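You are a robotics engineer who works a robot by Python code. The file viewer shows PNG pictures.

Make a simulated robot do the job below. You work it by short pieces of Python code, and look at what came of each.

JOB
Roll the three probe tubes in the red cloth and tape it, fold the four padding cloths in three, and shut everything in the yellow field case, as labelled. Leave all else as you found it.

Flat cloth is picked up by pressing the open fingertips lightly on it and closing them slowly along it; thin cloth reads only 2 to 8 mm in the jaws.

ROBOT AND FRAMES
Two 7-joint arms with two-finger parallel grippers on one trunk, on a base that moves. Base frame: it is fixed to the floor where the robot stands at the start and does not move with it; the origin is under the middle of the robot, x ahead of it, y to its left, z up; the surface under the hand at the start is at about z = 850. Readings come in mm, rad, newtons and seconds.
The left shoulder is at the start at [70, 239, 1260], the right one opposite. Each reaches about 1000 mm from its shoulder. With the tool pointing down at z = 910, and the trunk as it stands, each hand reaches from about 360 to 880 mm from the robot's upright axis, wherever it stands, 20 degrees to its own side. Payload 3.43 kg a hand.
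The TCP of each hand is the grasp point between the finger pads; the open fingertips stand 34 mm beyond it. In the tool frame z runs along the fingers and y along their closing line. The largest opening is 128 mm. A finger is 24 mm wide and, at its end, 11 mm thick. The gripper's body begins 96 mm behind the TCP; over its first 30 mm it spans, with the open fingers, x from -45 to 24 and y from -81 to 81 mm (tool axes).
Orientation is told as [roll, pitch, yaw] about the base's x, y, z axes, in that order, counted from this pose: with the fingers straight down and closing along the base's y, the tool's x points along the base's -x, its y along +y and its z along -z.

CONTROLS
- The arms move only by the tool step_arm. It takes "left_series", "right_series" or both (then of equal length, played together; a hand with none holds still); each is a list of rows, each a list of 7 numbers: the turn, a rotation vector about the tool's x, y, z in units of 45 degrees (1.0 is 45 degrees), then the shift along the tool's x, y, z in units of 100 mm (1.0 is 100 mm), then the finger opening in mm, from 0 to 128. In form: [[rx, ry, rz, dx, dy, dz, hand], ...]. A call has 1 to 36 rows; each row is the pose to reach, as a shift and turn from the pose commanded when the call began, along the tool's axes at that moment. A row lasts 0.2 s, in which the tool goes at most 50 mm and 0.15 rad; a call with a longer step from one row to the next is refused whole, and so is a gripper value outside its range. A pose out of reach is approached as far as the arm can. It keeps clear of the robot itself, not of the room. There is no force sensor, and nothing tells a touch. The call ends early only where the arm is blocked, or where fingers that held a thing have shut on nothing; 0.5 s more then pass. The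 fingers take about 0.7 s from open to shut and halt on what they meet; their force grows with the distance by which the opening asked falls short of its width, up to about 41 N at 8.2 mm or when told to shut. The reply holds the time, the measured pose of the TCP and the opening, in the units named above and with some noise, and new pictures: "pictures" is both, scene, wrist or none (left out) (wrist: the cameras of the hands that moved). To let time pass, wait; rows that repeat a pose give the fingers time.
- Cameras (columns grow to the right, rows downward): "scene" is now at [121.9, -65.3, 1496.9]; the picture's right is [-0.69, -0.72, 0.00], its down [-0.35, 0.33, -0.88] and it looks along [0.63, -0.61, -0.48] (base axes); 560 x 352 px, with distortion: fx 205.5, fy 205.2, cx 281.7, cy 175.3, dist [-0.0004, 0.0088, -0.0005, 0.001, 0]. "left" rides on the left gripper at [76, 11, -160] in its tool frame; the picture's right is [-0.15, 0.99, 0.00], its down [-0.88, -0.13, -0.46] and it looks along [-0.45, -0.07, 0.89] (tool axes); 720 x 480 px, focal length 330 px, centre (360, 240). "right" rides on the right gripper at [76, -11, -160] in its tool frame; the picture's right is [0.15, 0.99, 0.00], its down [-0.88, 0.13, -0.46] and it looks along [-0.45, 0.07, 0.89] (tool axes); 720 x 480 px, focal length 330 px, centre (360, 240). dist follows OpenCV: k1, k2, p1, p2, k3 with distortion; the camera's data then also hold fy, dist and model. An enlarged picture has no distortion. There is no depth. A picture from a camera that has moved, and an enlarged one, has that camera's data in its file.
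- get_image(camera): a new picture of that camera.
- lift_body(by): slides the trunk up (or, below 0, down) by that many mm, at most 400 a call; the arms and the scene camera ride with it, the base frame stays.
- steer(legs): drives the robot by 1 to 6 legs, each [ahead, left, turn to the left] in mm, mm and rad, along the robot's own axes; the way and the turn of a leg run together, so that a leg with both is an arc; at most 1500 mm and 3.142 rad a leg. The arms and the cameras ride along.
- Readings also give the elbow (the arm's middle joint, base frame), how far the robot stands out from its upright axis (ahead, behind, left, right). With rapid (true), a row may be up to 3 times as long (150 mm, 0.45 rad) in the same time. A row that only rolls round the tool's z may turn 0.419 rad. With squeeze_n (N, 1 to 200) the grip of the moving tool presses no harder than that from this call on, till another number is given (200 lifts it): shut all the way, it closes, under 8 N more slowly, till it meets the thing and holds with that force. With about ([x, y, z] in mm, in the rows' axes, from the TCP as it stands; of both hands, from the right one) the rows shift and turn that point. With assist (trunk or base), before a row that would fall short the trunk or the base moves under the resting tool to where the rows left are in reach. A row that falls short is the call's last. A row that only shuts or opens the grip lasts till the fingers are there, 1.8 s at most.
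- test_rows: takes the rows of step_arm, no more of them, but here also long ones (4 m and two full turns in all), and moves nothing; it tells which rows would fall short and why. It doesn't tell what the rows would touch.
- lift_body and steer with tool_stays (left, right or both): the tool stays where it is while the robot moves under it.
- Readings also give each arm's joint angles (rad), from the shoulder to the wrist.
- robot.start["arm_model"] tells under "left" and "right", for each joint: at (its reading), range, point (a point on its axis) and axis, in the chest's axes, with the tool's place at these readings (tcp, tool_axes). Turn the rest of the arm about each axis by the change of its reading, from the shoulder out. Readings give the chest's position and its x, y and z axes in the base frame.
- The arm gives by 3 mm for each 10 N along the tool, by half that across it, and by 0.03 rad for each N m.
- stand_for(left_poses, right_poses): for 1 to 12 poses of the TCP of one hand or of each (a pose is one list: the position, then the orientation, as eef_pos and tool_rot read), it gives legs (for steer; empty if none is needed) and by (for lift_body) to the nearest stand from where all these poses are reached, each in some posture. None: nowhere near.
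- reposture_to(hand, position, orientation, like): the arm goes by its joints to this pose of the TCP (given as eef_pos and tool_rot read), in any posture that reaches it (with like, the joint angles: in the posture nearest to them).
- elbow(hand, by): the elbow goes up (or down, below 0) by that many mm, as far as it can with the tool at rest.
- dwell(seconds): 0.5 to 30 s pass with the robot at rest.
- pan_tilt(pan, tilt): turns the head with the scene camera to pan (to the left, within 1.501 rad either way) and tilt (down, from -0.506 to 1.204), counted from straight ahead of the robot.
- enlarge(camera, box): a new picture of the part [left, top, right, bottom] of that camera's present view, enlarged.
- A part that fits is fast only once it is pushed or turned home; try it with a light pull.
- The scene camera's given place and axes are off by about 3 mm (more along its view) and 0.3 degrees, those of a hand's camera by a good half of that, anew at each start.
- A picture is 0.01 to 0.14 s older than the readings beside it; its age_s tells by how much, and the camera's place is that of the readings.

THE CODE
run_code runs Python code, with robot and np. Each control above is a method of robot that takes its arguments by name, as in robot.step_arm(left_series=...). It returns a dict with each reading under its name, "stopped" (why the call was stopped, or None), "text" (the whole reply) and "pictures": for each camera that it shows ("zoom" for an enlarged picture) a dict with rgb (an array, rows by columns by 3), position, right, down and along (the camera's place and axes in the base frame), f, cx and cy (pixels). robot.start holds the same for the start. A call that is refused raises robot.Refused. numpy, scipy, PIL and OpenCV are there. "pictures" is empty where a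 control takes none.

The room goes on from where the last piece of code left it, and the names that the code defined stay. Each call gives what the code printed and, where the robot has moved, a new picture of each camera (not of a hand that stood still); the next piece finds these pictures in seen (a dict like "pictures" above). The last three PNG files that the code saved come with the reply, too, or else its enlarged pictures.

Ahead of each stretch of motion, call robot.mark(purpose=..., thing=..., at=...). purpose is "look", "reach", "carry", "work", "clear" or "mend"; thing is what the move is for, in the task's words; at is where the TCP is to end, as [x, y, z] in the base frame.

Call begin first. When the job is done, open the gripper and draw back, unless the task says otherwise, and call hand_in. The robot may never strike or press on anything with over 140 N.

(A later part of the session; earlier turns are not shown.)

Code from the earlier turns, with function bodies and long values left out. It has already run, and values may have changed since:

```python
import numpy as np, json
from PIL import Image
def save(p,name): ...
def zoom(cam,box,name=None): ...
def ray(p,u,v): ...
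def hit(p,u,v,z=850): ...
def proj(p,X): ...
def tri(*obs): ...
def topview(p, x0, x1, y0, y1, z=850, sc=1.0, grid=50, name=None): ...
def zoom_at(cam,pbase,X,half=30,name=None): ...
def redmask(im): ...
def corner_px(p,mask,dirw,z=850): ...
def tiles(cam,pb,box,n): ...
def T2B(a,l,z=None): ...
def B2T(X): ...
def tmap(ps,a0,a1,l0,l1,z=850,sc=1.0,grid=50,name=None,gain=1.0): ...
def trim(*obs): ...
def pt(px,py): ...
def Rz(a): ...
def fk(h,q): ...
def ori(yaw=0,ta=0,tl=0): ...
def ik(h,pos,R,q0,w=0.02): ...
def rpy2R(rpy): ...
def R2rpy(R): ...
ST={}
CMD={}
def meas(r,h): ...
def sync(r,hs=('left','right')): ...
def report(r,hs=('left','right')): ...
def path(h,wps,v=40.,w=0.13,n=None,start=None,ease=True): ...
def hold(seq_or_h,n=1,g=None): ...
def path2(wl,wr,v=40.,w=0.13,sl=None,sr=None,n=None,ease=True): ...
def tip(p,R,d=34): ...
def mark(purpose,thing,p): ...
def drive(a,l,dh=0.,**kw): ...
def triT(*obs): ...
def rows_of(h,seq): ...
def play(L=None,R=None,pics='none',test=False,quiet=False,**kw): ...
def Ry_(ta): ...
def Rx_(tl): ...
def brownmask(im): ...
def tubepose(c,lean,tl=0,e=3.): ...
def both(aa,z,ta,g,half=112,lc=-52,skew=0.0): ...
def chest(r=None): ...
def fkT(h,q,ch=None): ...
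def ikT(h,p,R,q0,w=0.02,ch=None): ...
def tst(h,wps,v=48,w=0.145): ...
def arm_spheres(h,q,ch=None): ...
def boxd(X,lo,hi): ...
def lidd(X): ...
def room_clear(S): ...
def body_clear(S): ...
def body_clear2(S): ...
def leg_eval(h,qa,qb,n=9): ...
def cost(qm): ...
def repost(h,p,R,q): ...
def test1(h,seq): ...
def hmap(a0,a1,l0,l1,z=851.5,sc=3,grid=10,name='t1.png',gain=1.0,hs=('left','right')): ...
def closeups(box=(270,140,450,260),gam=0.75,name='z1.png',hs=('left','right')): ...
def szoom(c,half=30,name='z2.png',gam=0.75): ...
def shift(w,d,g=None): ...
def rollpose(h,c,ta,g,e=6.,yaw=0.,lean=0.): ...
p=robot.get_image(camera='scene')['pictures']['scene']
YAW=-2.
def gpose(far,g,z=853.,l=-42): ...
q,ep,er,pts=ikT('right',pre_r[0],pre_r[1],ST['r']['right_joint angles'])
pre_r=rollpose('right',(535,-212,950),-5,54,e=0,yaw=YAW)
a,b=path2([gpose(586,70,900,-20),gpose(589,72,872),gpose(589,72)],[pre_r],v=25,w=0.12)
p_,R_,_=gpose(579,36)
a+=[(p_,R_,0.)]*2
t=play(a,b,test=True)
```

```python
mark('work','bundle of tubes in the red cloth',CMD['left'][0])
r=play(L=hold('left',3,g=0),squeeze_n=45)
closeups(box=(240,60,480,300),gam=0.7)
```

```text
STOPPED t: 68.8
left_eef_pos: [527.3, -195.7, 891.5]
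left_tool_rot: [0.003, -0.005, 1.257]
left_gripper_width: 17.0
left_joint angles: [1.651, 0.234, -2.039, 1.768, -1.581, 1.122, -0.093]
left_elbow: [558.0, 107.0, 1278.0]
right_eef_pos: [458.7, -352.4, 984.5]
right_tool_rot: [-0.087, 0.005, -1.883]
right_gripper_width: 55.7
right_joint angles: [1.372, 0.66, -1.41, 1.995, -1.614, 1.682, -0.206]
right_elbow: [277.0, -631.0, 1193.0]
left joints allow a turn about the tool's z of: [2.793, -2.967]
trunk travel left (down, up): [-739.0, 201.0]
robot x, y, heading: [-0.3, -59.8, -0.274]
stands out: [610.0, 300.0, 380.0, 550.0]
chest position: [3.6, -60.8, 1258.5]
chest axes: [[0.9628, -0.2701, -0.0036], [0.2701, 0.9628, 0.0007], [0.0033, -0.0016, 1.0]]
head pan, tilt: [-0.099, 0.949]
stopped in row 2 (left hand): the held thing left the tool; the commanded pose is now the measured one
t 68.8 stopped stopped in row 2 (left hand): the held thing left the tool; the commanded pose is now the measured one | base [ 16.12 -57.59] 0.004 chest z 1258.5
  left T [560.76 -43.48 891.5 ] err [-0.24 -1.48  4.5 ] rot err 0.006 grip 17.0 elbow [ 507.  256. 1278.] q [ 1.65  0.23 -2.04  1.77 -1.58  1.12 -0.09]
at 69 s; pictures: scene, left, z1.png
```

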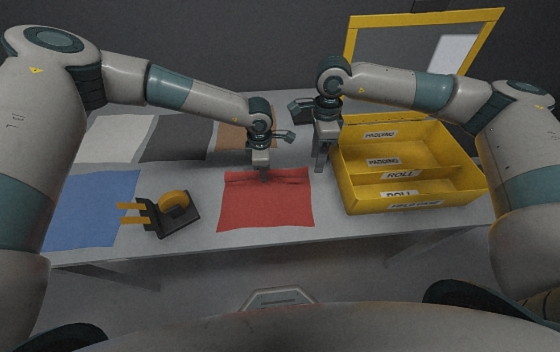

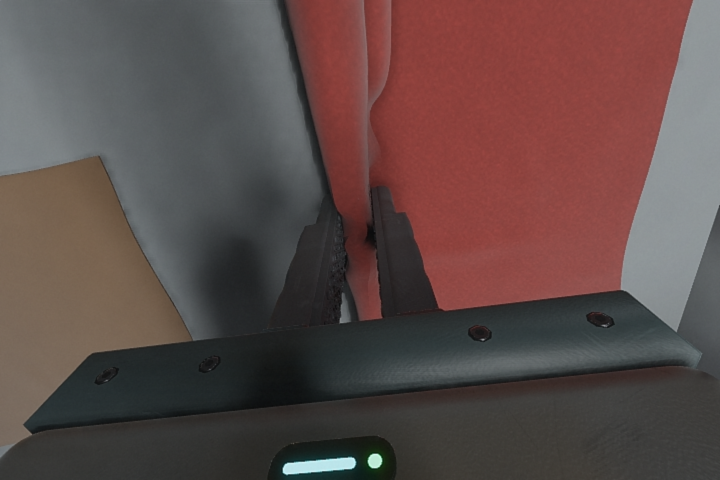

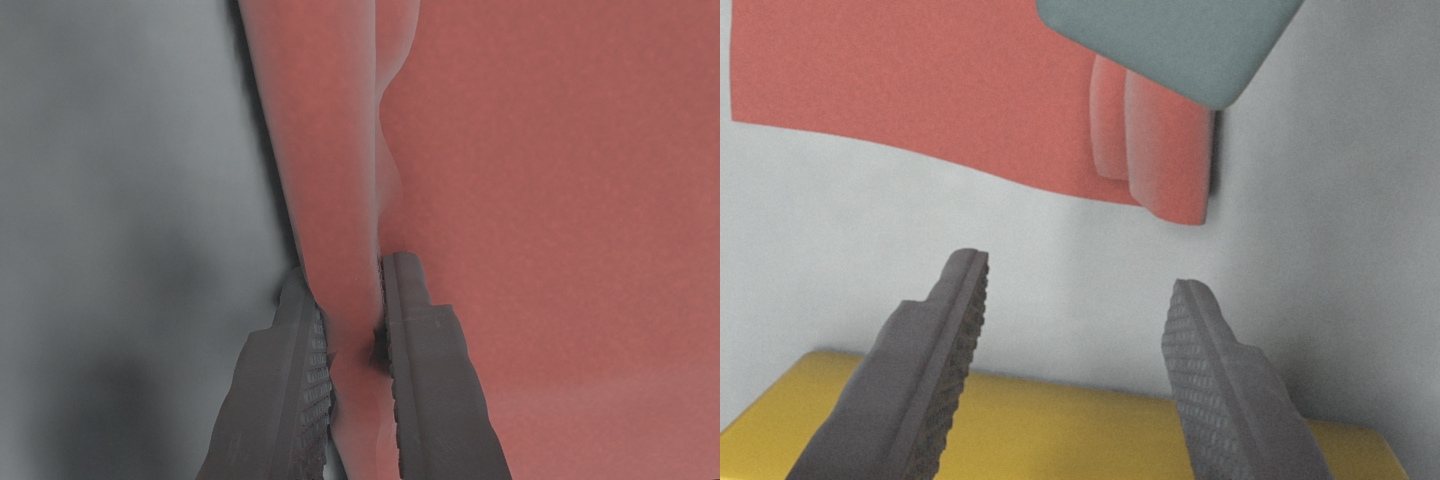

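```python
szoom((555,-52,870),half=34,name='z2.png');
pr=robot.get_image(camera='right')['pictures']['right']
q=zoom('right',[310,60,490,180],'z3.png')
pl=robot.get_image(camera='left')['pictures']['left']
q=zoom('left',[200,0,500,330],'z1.png')
print(CMD['left'])
```

```text
[array([560.76, -43.48, 891.5 ]), array([[-0.04, -1.  , -0.  ],
       [-1.  ,  0.04,  0.01],
       [-0.  ,  0.  , -1.  ]]), 0]
at 69 s; pictures: z2.png, z3.png, z1.png
```

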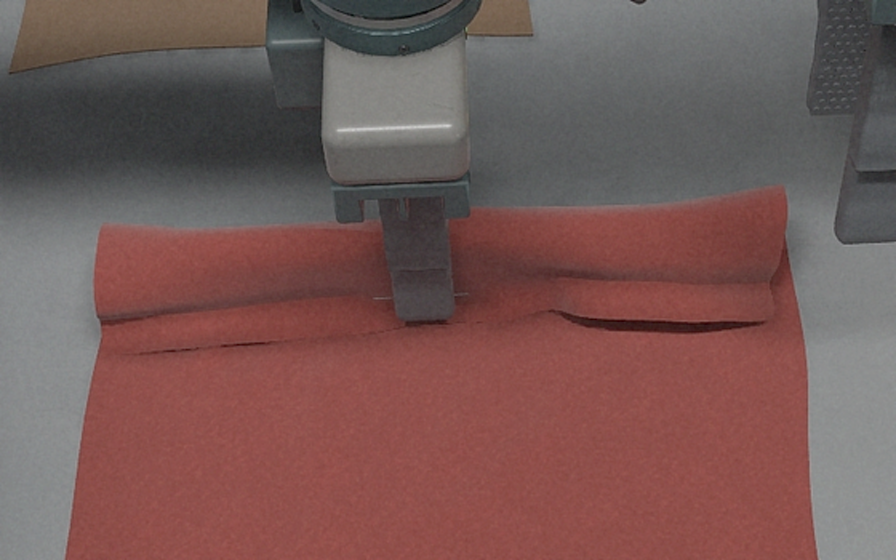

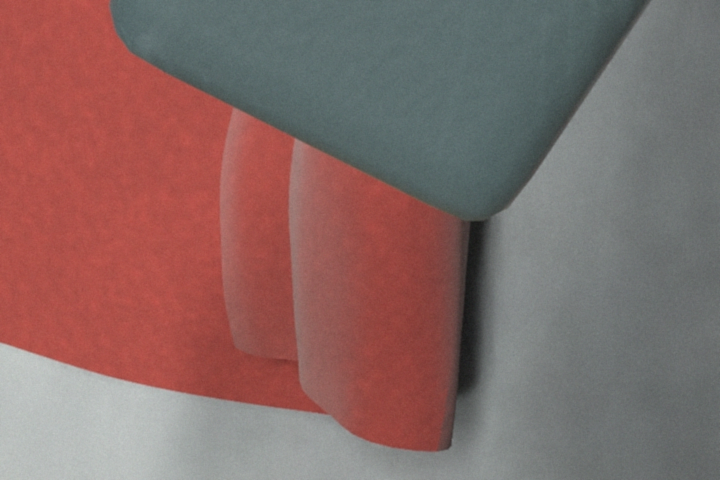

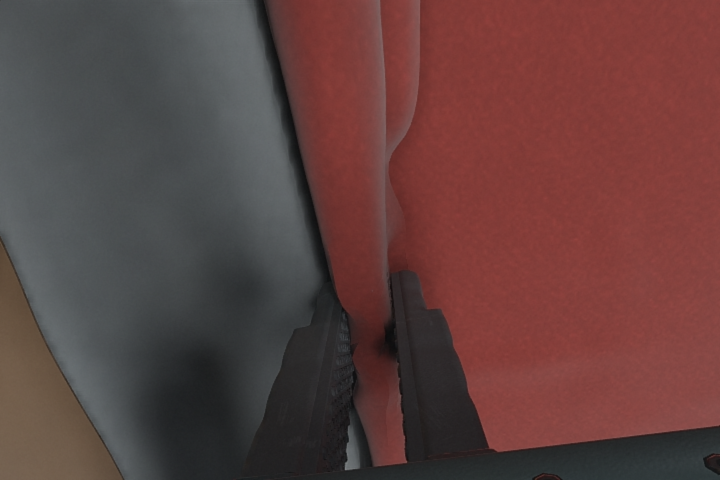

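```python
import matplotlib
```

```text
Traceback (most recent call last):
  File "code55", line 2, in <module>
    import matplotlib
ModuleNotFoundError: No module named 'matplotlib'
at 69 s; pictures: none, as the robot has not moved
```

```python
ps_=robot.get_image(camera='scene')['pictures']['scene']
qs=zoom_at('scene',ps_,T2B(555,-52,870),half=34)
tmap(qs,500,630,-220,120,z=860,sc=3.5,grid=10,name='a.png',gain=1.8)
tmap(pl,500,630,-220,120,z=860,sc=3.5,grid=10,name='b.png',gain=1.2)
tmap(pr,500,630,-220,120,z=860,sc=3.5,grid=10,name='c.png',gain=1.0)
Image.fromarray(np.vstack([np.array(Image.open(n)) for n in ('a.png','b.png','c.png')])).save('t1.png')
import os
for n in ('a.png','b.png','c.png'): os.remove(n)
q2=zoom_at('scene',ps_,T2B(548,-43,865),half=12,name='z2.png')
print(B2T(ps_['position']),B2T(pl['position']),B2T(pr['position']))
```

```text
[ 143.23  -64.26 1458.8 ] [ 547.47 -120.07 1050.6 ] [ 542.31 -137.34 1145.1 ]
at 69 s; pictures: t1.png, z2.png
```

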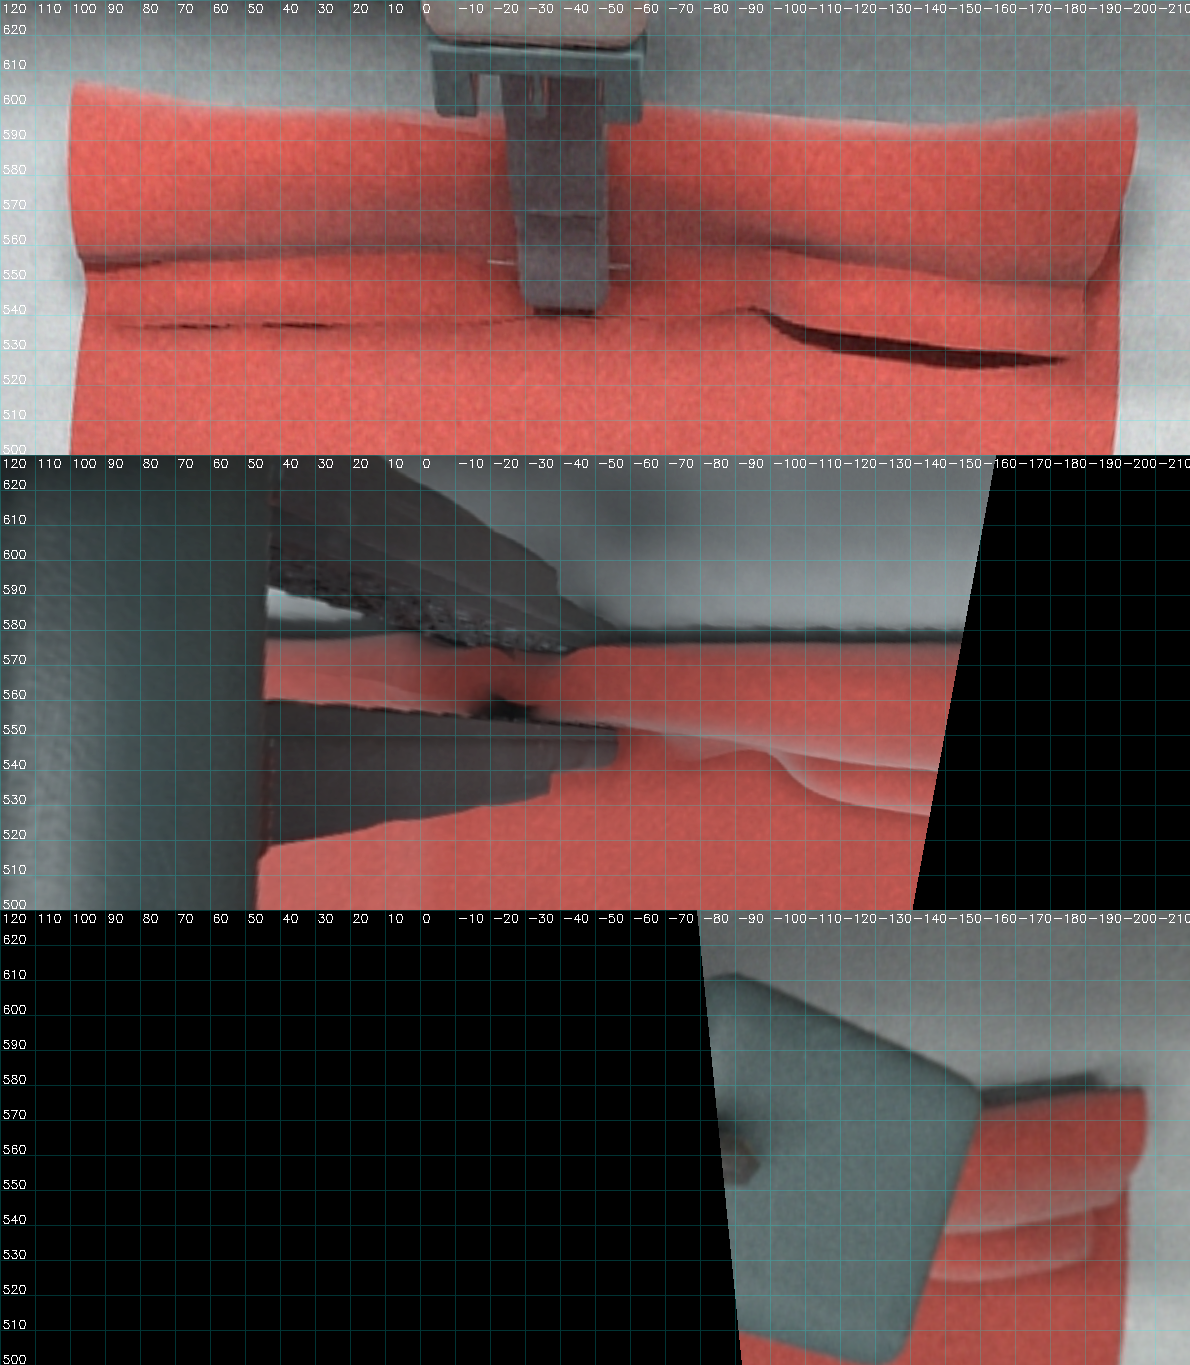

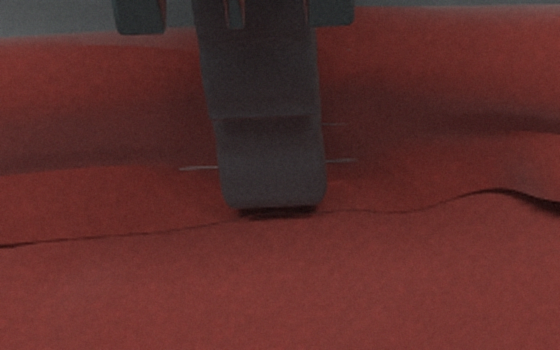

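```python
near=560.8-9
R=ori(90+YAW)
mark('mend','bundle of tubes in the red cloth',tip((near+27,-43,856),R))
a=[(tip((near+g/2,-43.2,856.5),R),R,g) for g in (21,25,29,33,37,41,45,49,53,56)]
r=play(L=a+a[-1:],squeeze_n=200)
szoom((565,-52,870),half=34,name='z2.png');
```

```text
t 71.2 stopped None | base [ 16.22 -57.56] 0.004 chest z 1258.5
  left T [580.01 -42.77 887.6 ] err [ 0.21  0.43 -2.9 ] rot err 0.004 grip 56.0 elbow [ 507.  255. 1273.] q [ 1.64  0.23 -2.03  1.71 -1.58  1.12 -0.14]
at 71 s; pictures: scene, left, z2.png
```

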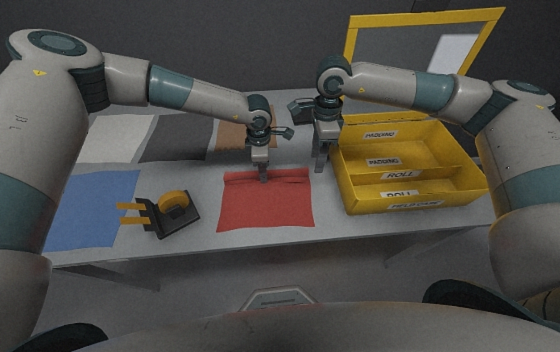

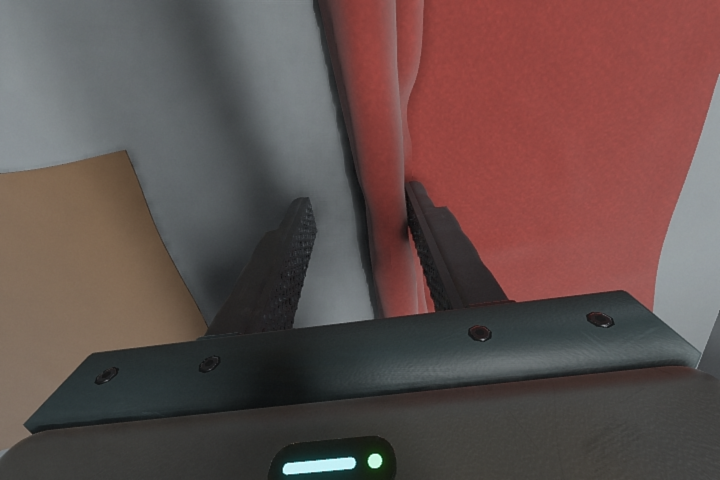

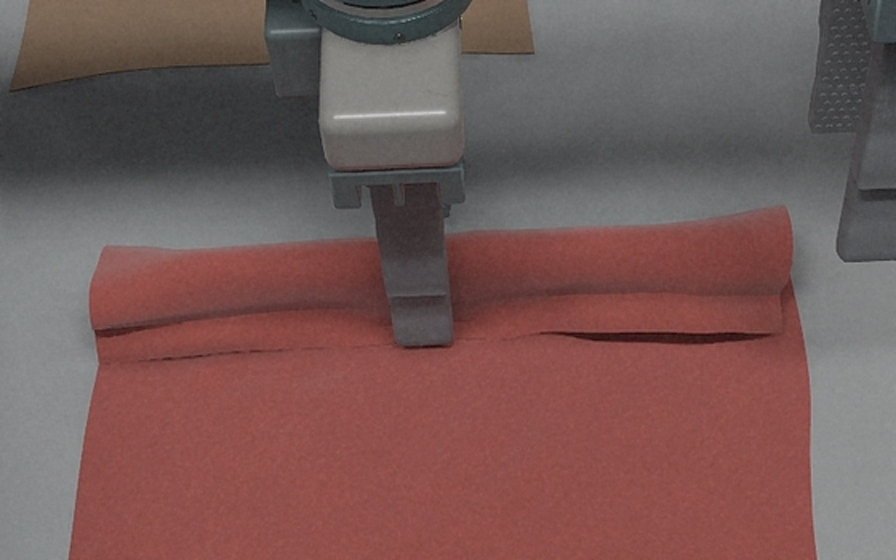

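```python
sync(ST['r'],('left',))
def three(a0,a1,l0=-220,l1=120,z=860,sc=3.5,cams=('scene','left','right'),c=None,half=36,name='t1.png'):
    out=[];P={}
    for cam in cams:
        p=robot.get_image(camera=cam)['pictures'][cam]
        if cam=='scene': p=zoom_at('scene',p,T2B(*(c or ((a0+a1)/2,(l0+l1)/2,z))),half=half)
        P[cam]=p
        tmap(p,a0,a1,l0,l1,z=z,sc=sc,grid=10 if sc>=3 else 20,name='_t.png',gain={'scene':1.7,'left':1.15,'right':0.95}[cam]); out.append(np.array(Image.open('_t.png')))
        print(cam,B2T(p['position']))
    os.remove('_t.png'); Image.fromarray(np.vstack(out)).save(name); return P
P=three(510,620)
q=zoom('left',[280,0,480,330],'z1.png')
```

```text
scene [ 144.62  -64.38 1458.7 ]
left [ 565.33 -118.51 1047.  ]
right [ 542.66 -137.45 1145.2 ]
at 71 s; pictures: t1.png, z1.png
```

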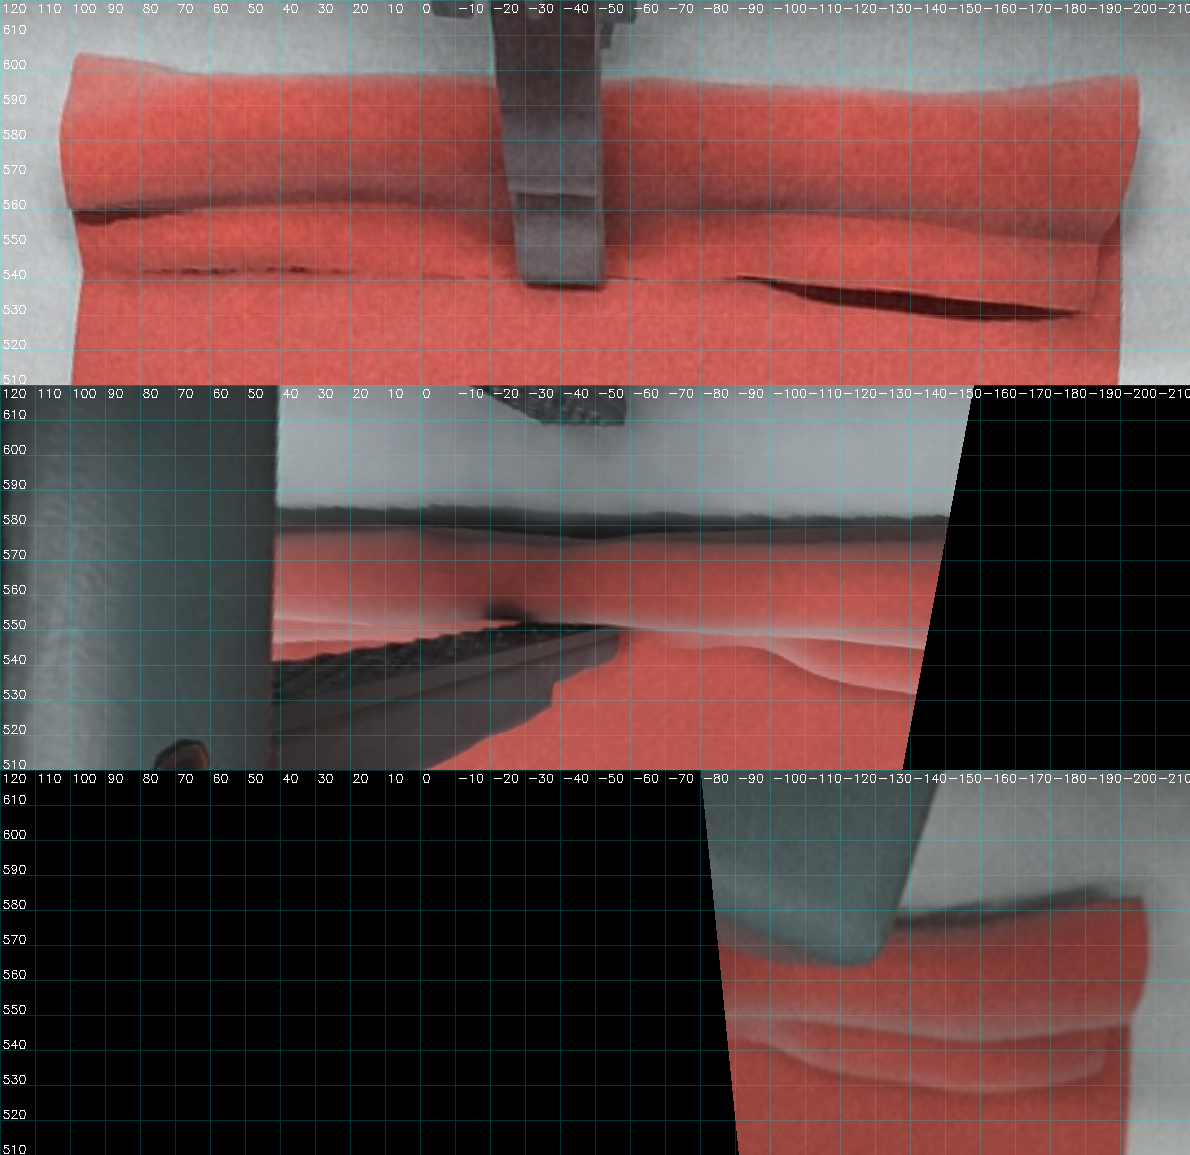

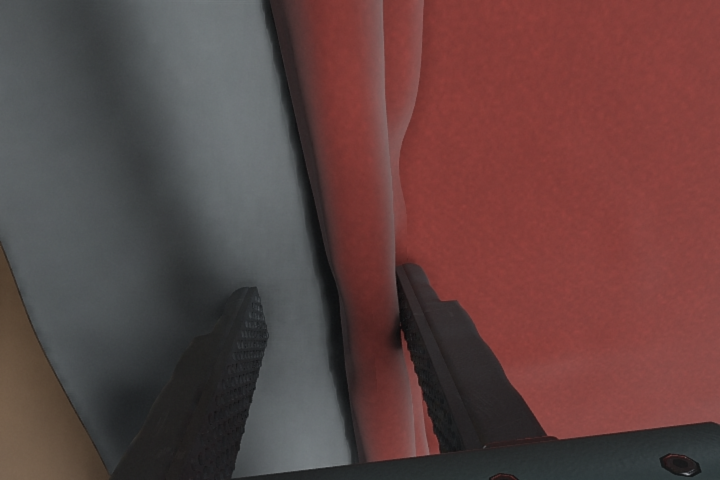

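```python
R=ori(90+YAW)
def nf(near,z,g=64): return (tip((near+g/2,-48,z),R),R,g)
mark('mend','bundle of tubes in the red cloth',nf(580,880)[0])
a=path('left',[nf(547,866,60),nf(548,884)],v=12)
a+=path('left',[nf(562,885),nf(574,883),nf(582,880)],v=6,start=a[-1])
r=play(L=a)
P=three(510,640,z=858)
```

```text
t 73.6 stopped None | base [ 16.22 -57.56] 0.004 chest z 1258.5
  left T [614.44 -48.64 913.7 ] err [ 0.44 -0.64 -0.3 ] rot err 0.006 grip 65.0 elbow [ 508.  248. 1281.] q [ 1.65  0.22 -1.99  1.6  -1.49  1.18 -0.26]
scene [ 144.84  -64.42 1458.6 ]
left [ 601.33 -124.77 1073.1 ]
right [ 542.66 -137.45 1145.2 ]
at 74 s; pictures: scene, left, t1.png
```

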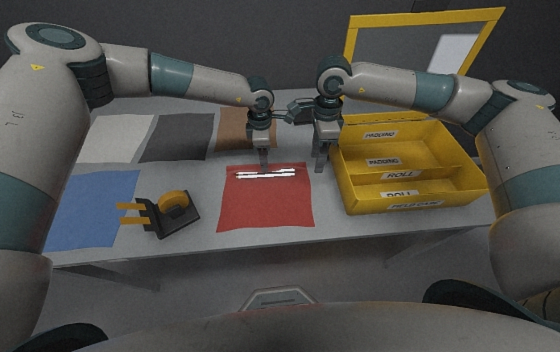

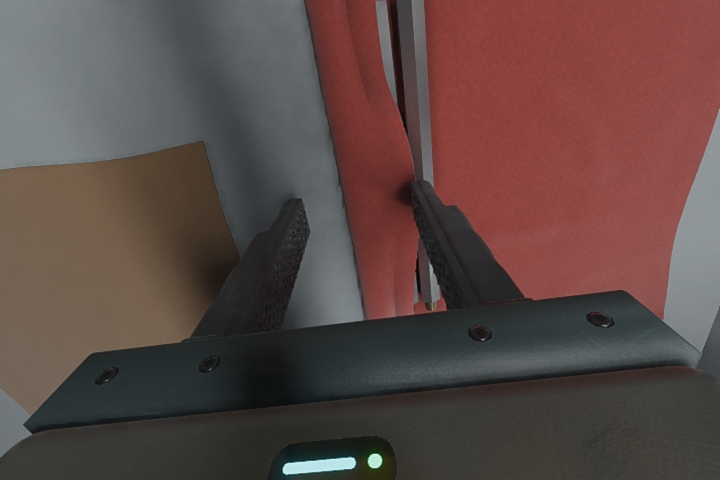

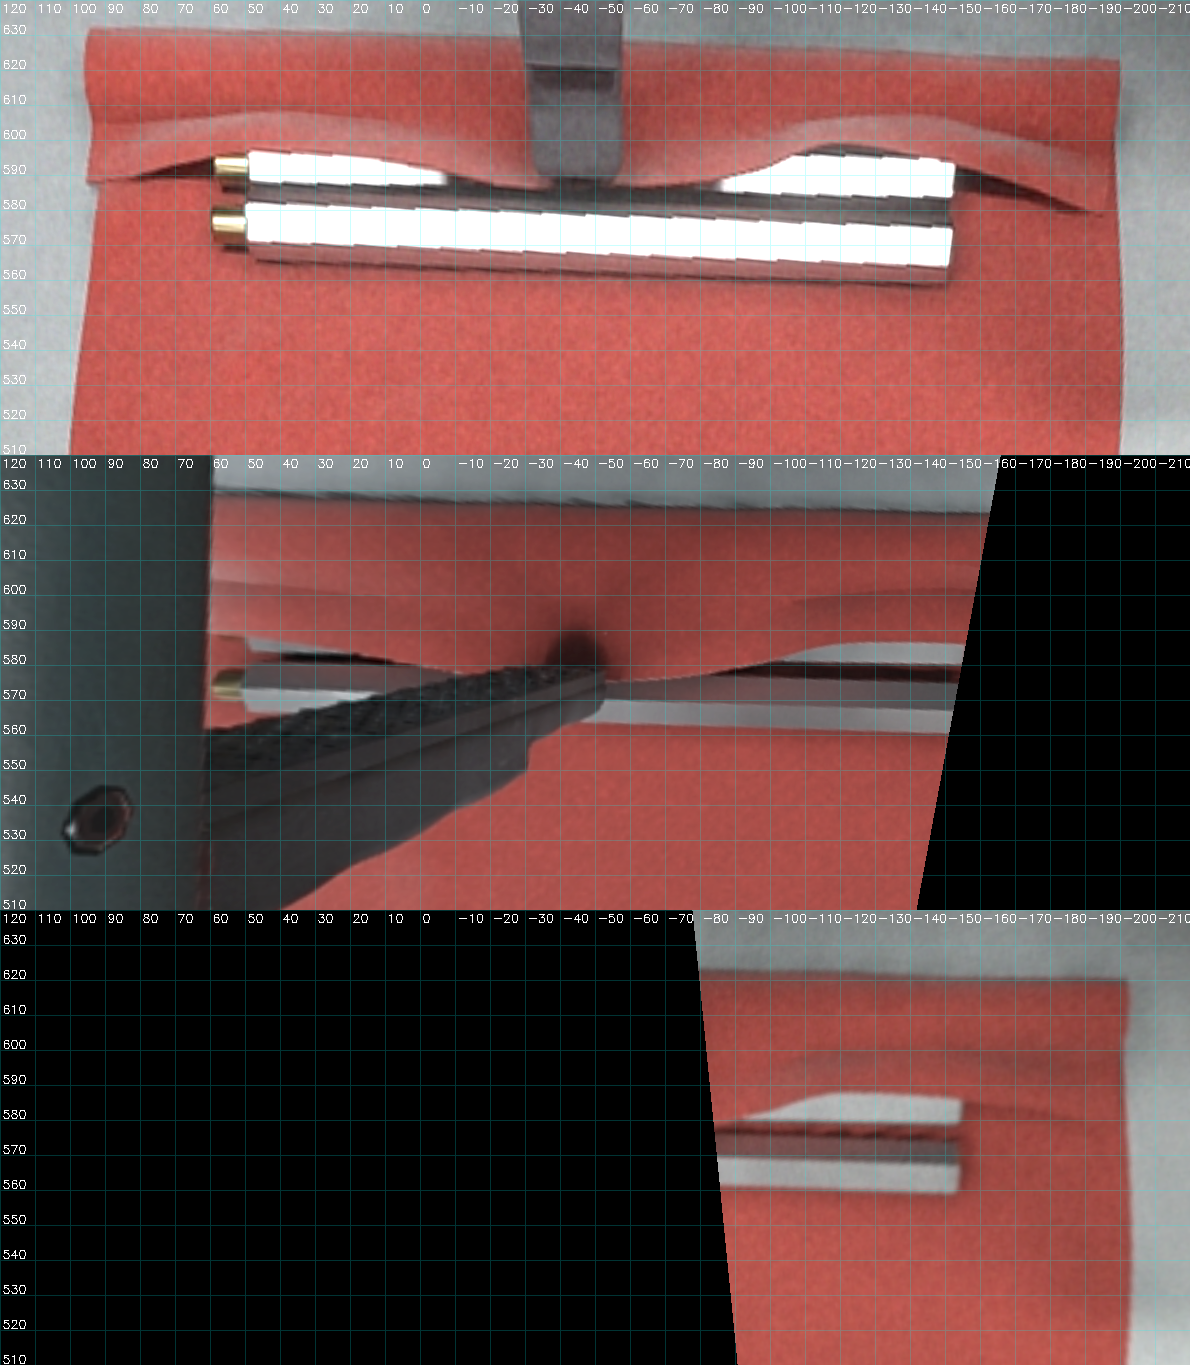

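```python
P=three(350,440,z=851,cams=('scene',),half=45)
RL=ori(88.5); RR=ori(-91.5)
LC=-42
W=[both(398,880,0,24,lc=LC),both(398,848,0,24,lc=LC),both(440,900,0,0,lc=LC),both(560,970,-5,0,lc=LC),both(670,920,-10,0,lc=LC),both(715,872,-10,0,lc=LC)]
a,b=path2([w[0] for w in W],[w[1] for w in W],v=45,w=0.14)
play(a,b,test=True)
for w in W[-2:]:
    q,ep,er,pts=ikT('right',w[1][0],w[1][1],ST['r']['right_joint angles']); print(q,ep,room_clear(arm_spheres('right',q)[0]))
```

```text
scene [ 144.84  -64.42 1458.6 ]
24 rows: every row is in reach
[ 1.38  0.35 -1.44  1.31 -1.61  1.69 -0.59] 0.02059959073115645 54.19684388609717
[ 1.35  0.25 -1.47  1.03 -1.66  1.62 -0.77] 0.03756588914706241 41.1600510694369
at 74 s; pictures: scene, t1.png
```

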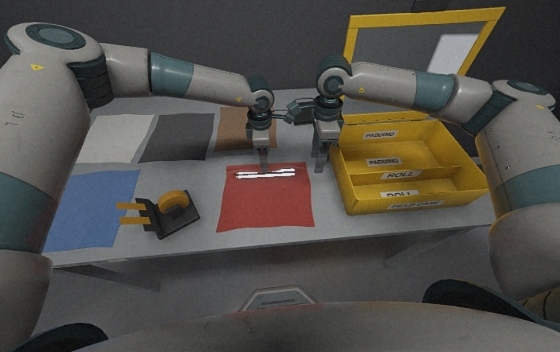

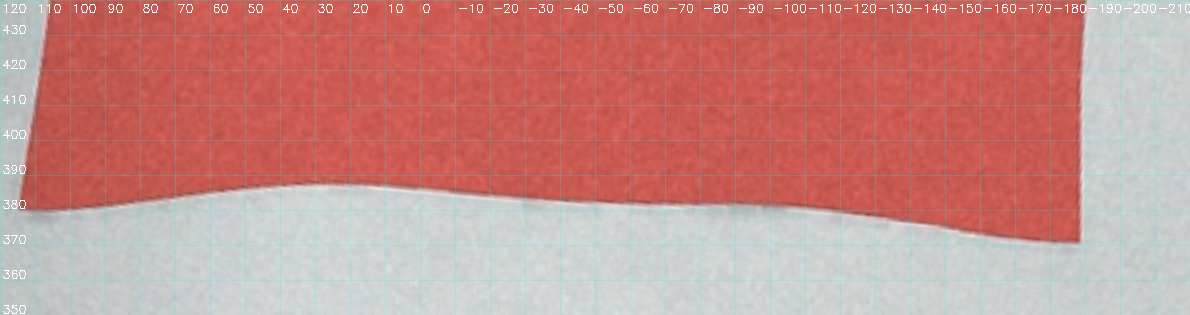

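```python
Lp,Rp_=both(394,872,0,24,lc=-41,skew=4.7)
mark('reach','near edge of the red cloth',Lp[0]-[0,0,22])
a,b=path2([(CMD['left'][0]+[-25,25,30],None,55),((450,68,940),RL,28),Lp],[((450,-185,950),RR,30),Rp_],v=42,w=0.12)
r=play(a,b)
P=three(350,440,z=851,cams=('left','right'))
```

```text
t 76.8 stopped None | base [ 16.22 -57.56] 0.004 chest z 1258.7
  left T [399.42  70.73 906.4 ] err [ 0.72 -0.27  0.4 ] rot err 0.004 grip 26.2 elbow [ 471.  367. 1287.] q [ 1.69  0.5  -2.12  2.4  -1.88  1.16  0.32]
  right T [ 389.89 -153.49  906.2 ] err [ 0.59 -0.49  0.2 ] rot err 0.003 grip 24.6 elbow [ 445. -485. 1116.] q [ 1.19  0.54 -1.55  2.4  -1.93  1.69  0.3 ]
left [ 386.42   -5.05 1065.9 ]
right [ 379.9   -76.58 1066.  ]
at 77 s; pictures: scene, right, left, t1.png
```

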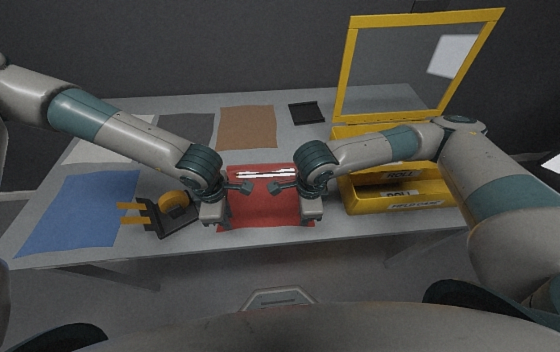

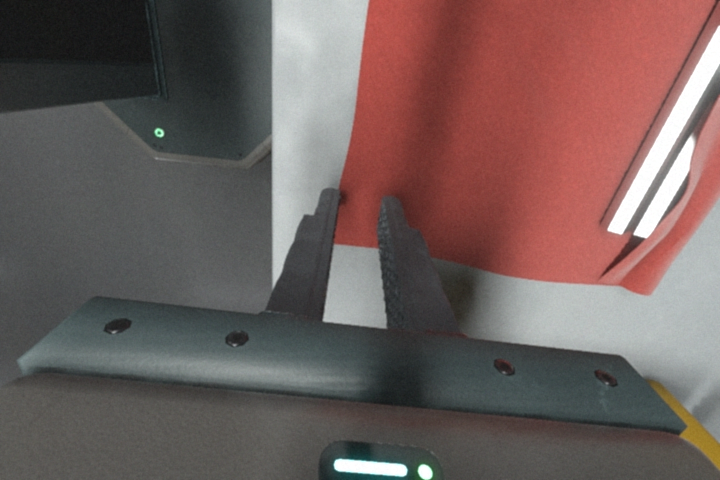

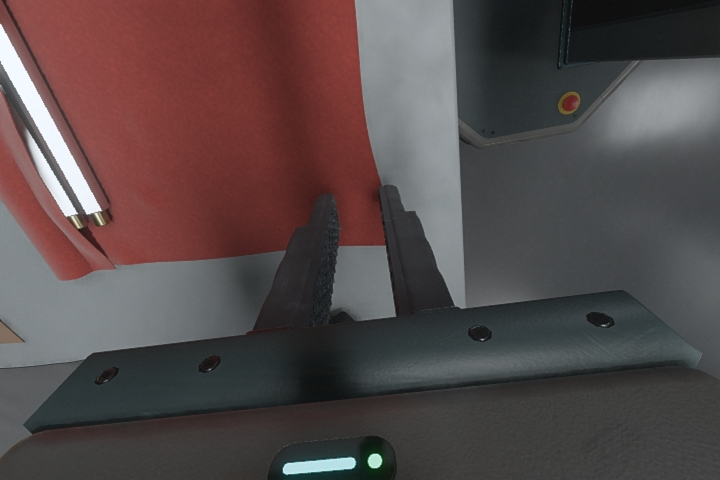

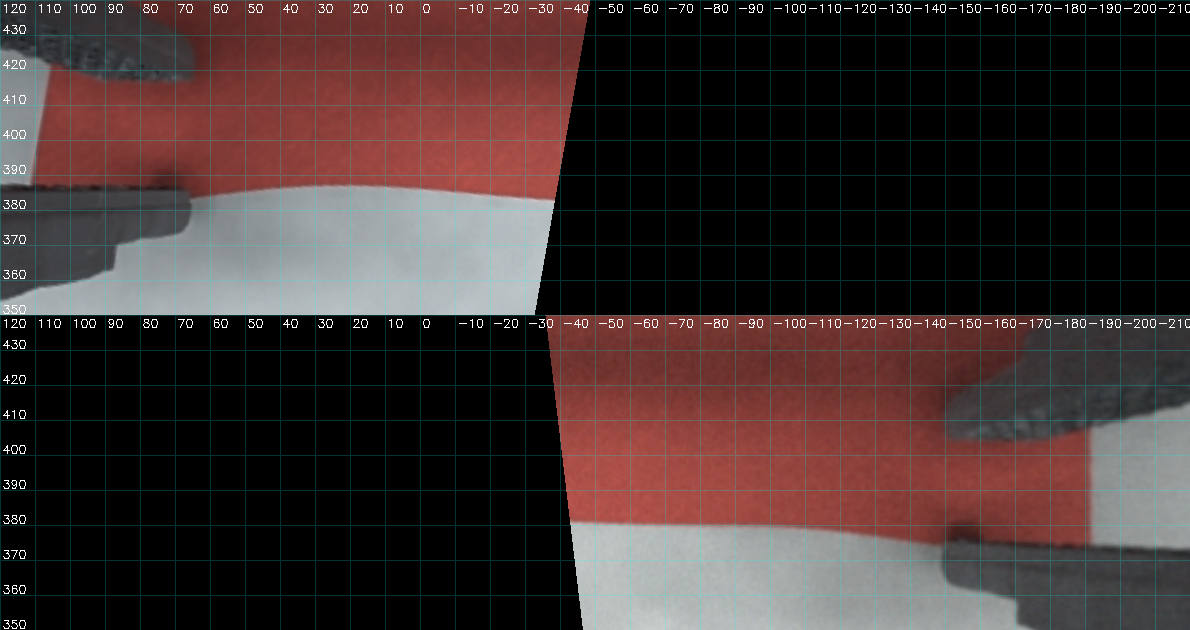

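```python
def pinch_rows(f,a_mid,sgn,g0=24,zc=848.3,zpre=858):
    """f(a,z,g)->(L,R); sgn=+1: the far finger stays, -1: the near one stays"""
    W=[f(a_mid,zpre,g0),f(a_mid,zc+1,g0)]
    A,B=path2([w[0] for w in W],[w[1] for w in W],v=14)
    n=int(round(g0/4))
    for g in list(np.linspace(g0,0,n+1))+[0]:
        Lp,Rp_=f(a_mid+sgn*(g0-max(g,3))/2,zc,g); A.append(Lp); B.append(Rp_)
    return A,B
A,B=pinch_rows(lambda a,z,g: both(a,z,0,g,lc=-41,skew=4.0),394.7,+1)
r=play(A,B)
if min(r['left_gripper_width'],r['right_gripper_width'])>0.8:
    W=[both(408,868,0,0,lc=-41,skew=4),both(440,922,0,0,lc=-42,skew=4),both(500,975,0,0,lc=-44,skew=4),both(571,995,-3,0,lc=-47,skew=4),both(640,975,-6,0,lc=-49,skew=4),both(688,922,-8,0,lc=-51,skew=4),both(702,892,-8,0,lc=-52,skew=4)]
    mark('work','red cloth over the tubes',W[-1][0][0])
    a,b=path2([w[0] for w in W],[w[1] for w in W],v=30,w=0.1)
    r=play(a,b)
    P=three(540,720,z=860,sc=3,half=42)
```

```text
t 79.7 stopped None | base [ 16.22 -57.56] 0.004 chest z 1258.8
  left T [409.25  70.21 885.  ] err [ 0.05 -0.79  2.7 ] rot err 0.004 grip 1.6 elbow [ 472.  369. 1269.] q [ 1.64  0.51 -2.14  2.34 -1.92  1.15  0.29]
  right T [ 400.63 -153.24  884.8 ] err [-0.57 -0.24  2.5 ] rot err 0.005 grip 1.9 elbow [ 438. -490. 1105.] q [ 1.16  0.55 -1.57  2.34 -1.98  1.66  0.23]
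t 83.5 stopped None | base [ 16.22 -57.56] 0.004 chest z 1258.4
  left T [711.93  59.77 925.2 ] err [ 1.2  -0.23 -0.47] rot err 0.006 grip 1.6 elbow [ 504.  279. 1265.] q [ 1.62  0.29 -1.96  1.18 -1.27  1.34 -0.78]
  right T [ 702.5  -164.43  926.3 ] err [-0.24 -0.43  0.63] rot err 0.004 grip 1.9 elbow [ 493. -407. 1175.] q [ 1.36  0.34 -1.44  1.24 -1.67  1.64 -0.65]
scene [ 145.58  -63.38 1458.5 ]
left [ 721.51  -15.7  1085.2 ]
right [ 714.29  -88.06 1086.2 ]
at 83 s; pictures: scene, right, left, t1.png
```

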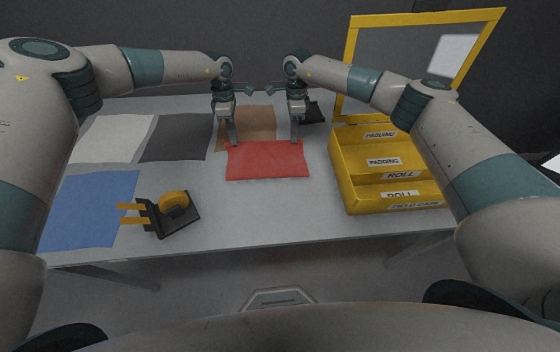

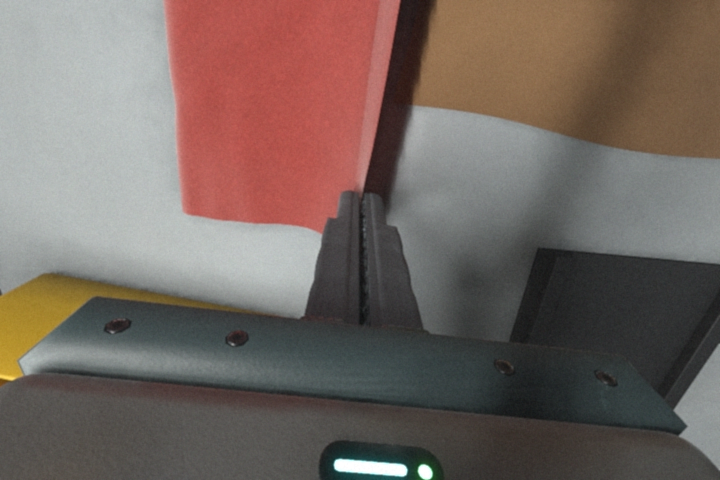

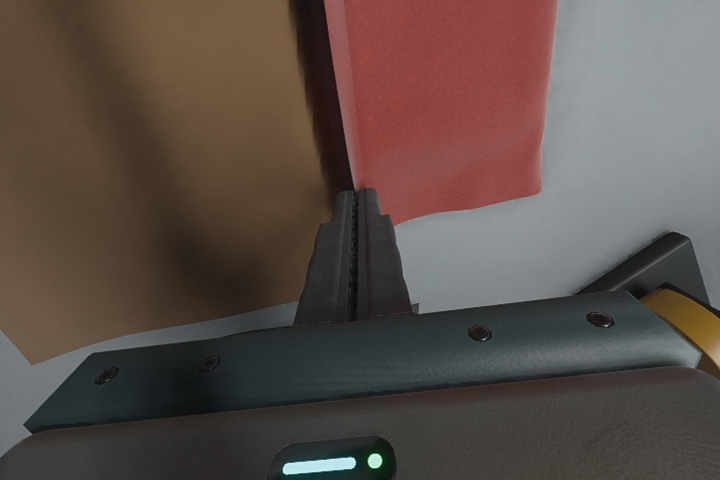

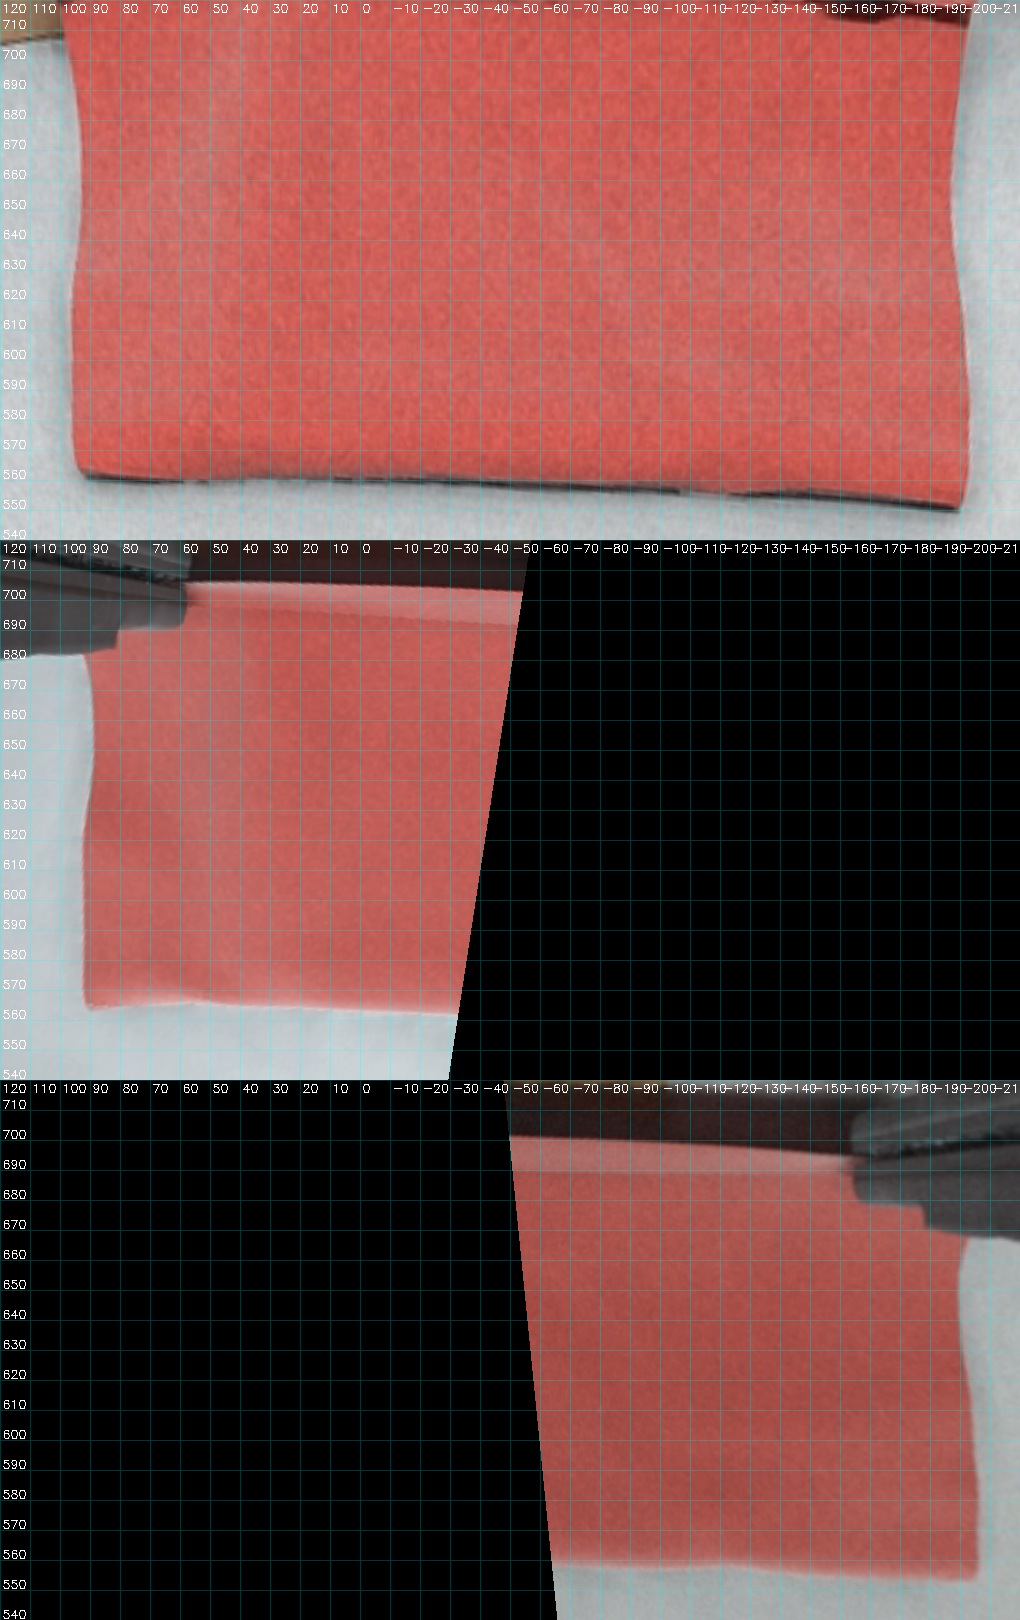

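```python
W=[both(712,890,-8,0,lc=-52,skew=4),both(719,884,-8,0,lc=-52.5,skew=4),both(720,866,-8,0,lc=-52.5,skew=4)]
a,b=path2([w[0] for w in W],[w[1] for w in W],v=8,w=0.1)
for g in (14,30):
    Lp,Rp_=both(720+g*0.2,867,-8,g,lc=-52.5,skew=4); a.append(Lp); b.append(Rp_)
r=play(a,b,quiet=True)
mark('clear','red cloth',CMD['left'][0]+[0,0,50])
Rg=ori(88)
a,b=path2([(CMD['left'][0]+[2,0,30],None,36),(tip((650,15,925),Rg),Rg,60),(tip((597,-48,895),Rg),Rg,72)],
          [(CMD['right'][0]+[2,-2,35],None,36),((640,-205,985),RR,36),((570,-222,1000),RR,30)],v=35,w=0.1)
t=play(a,b,test=True)
if 'every row' in t['text']:
    r=play(a,b)
    P=three(540,750,z=860,sc=2.5,half=42)
```

```text
8 rows: every row is in reach
t 88.9 stopped None | base [ 16.22 -57.56] 0.004 chest z 1257.8
  left T [598.33 -48.67 929.5 ] err [ 1.33 -0.67  0.5 ] rot err 0.002 grip 71.0 elbow [ 506.  248. 1306.] q [ 1.72  0.22 -2.02  1.67 -1.46  1.14 -0.21]
  right T [ 569.98 -223.35 1000.8 ] err [-0.02 -1.35  0.8 ] rot err 0.006 grip 30.4 elbow [ 440. -535. 1204.] q [ 1.4   0.67 -1.4   1.97 -1.67  1.68 -0.26]
scene [ 144.74  -64.45 1458.  ]
left [ 584.6  -124.45 1089.  ]
right [ 560.03 -146.95 1160.9 ]
at 89 s; pictures: scene, right, left, t1.png
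```

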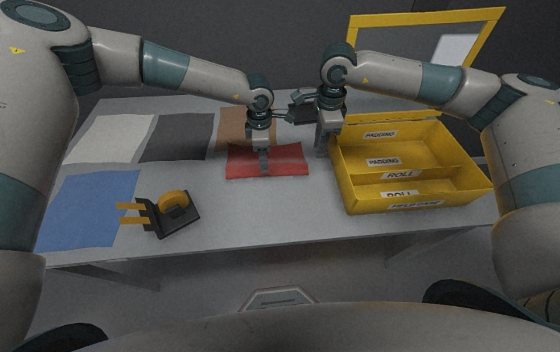

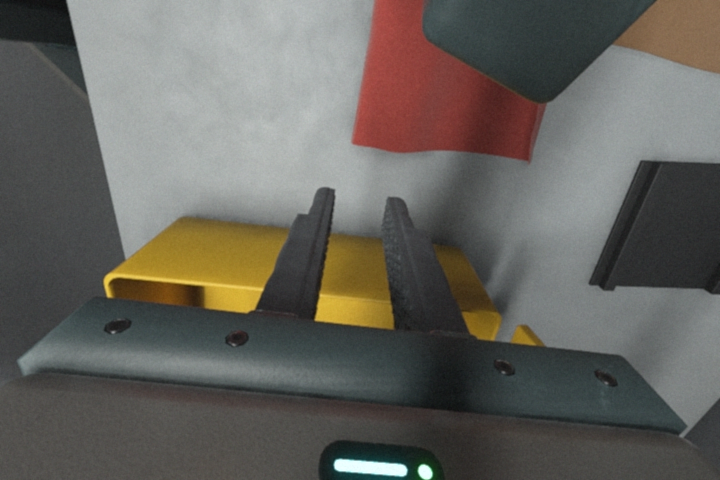

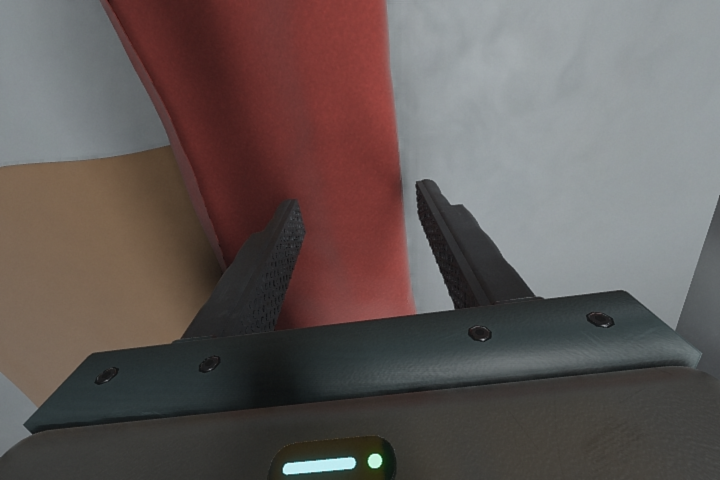

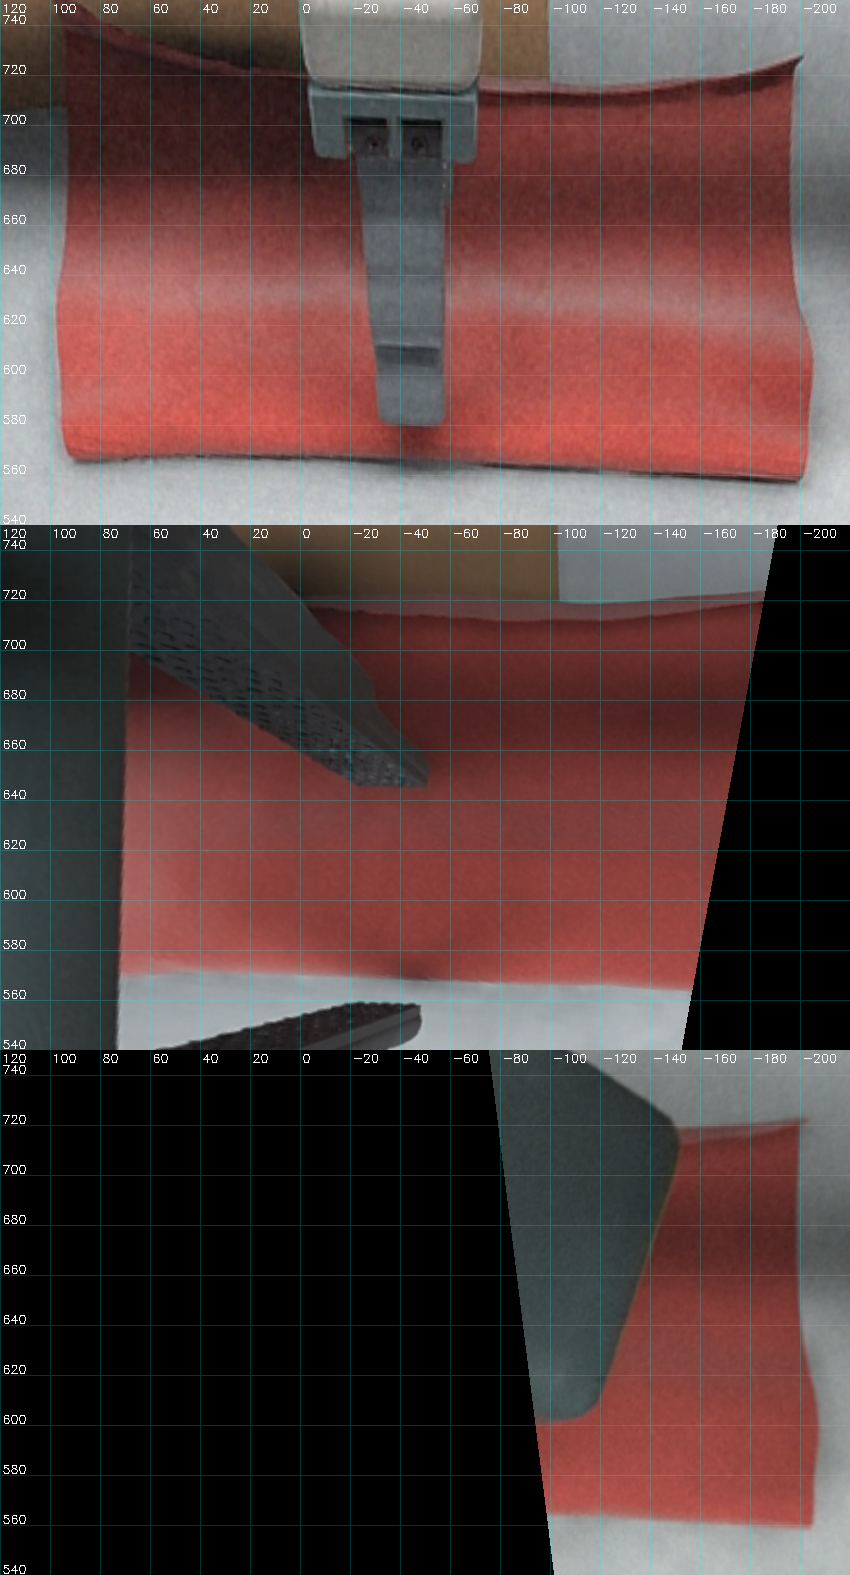

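```python
szoom((690,-52,865),half=32,name='z2.png');
q=zoom('right',[440,70,590,170],'z3.png')
q=zoom('left',[80,0,320,300],'z1.png')
```

```text
at 89 s; pictures: z2.png, z3.png, z1.png
```

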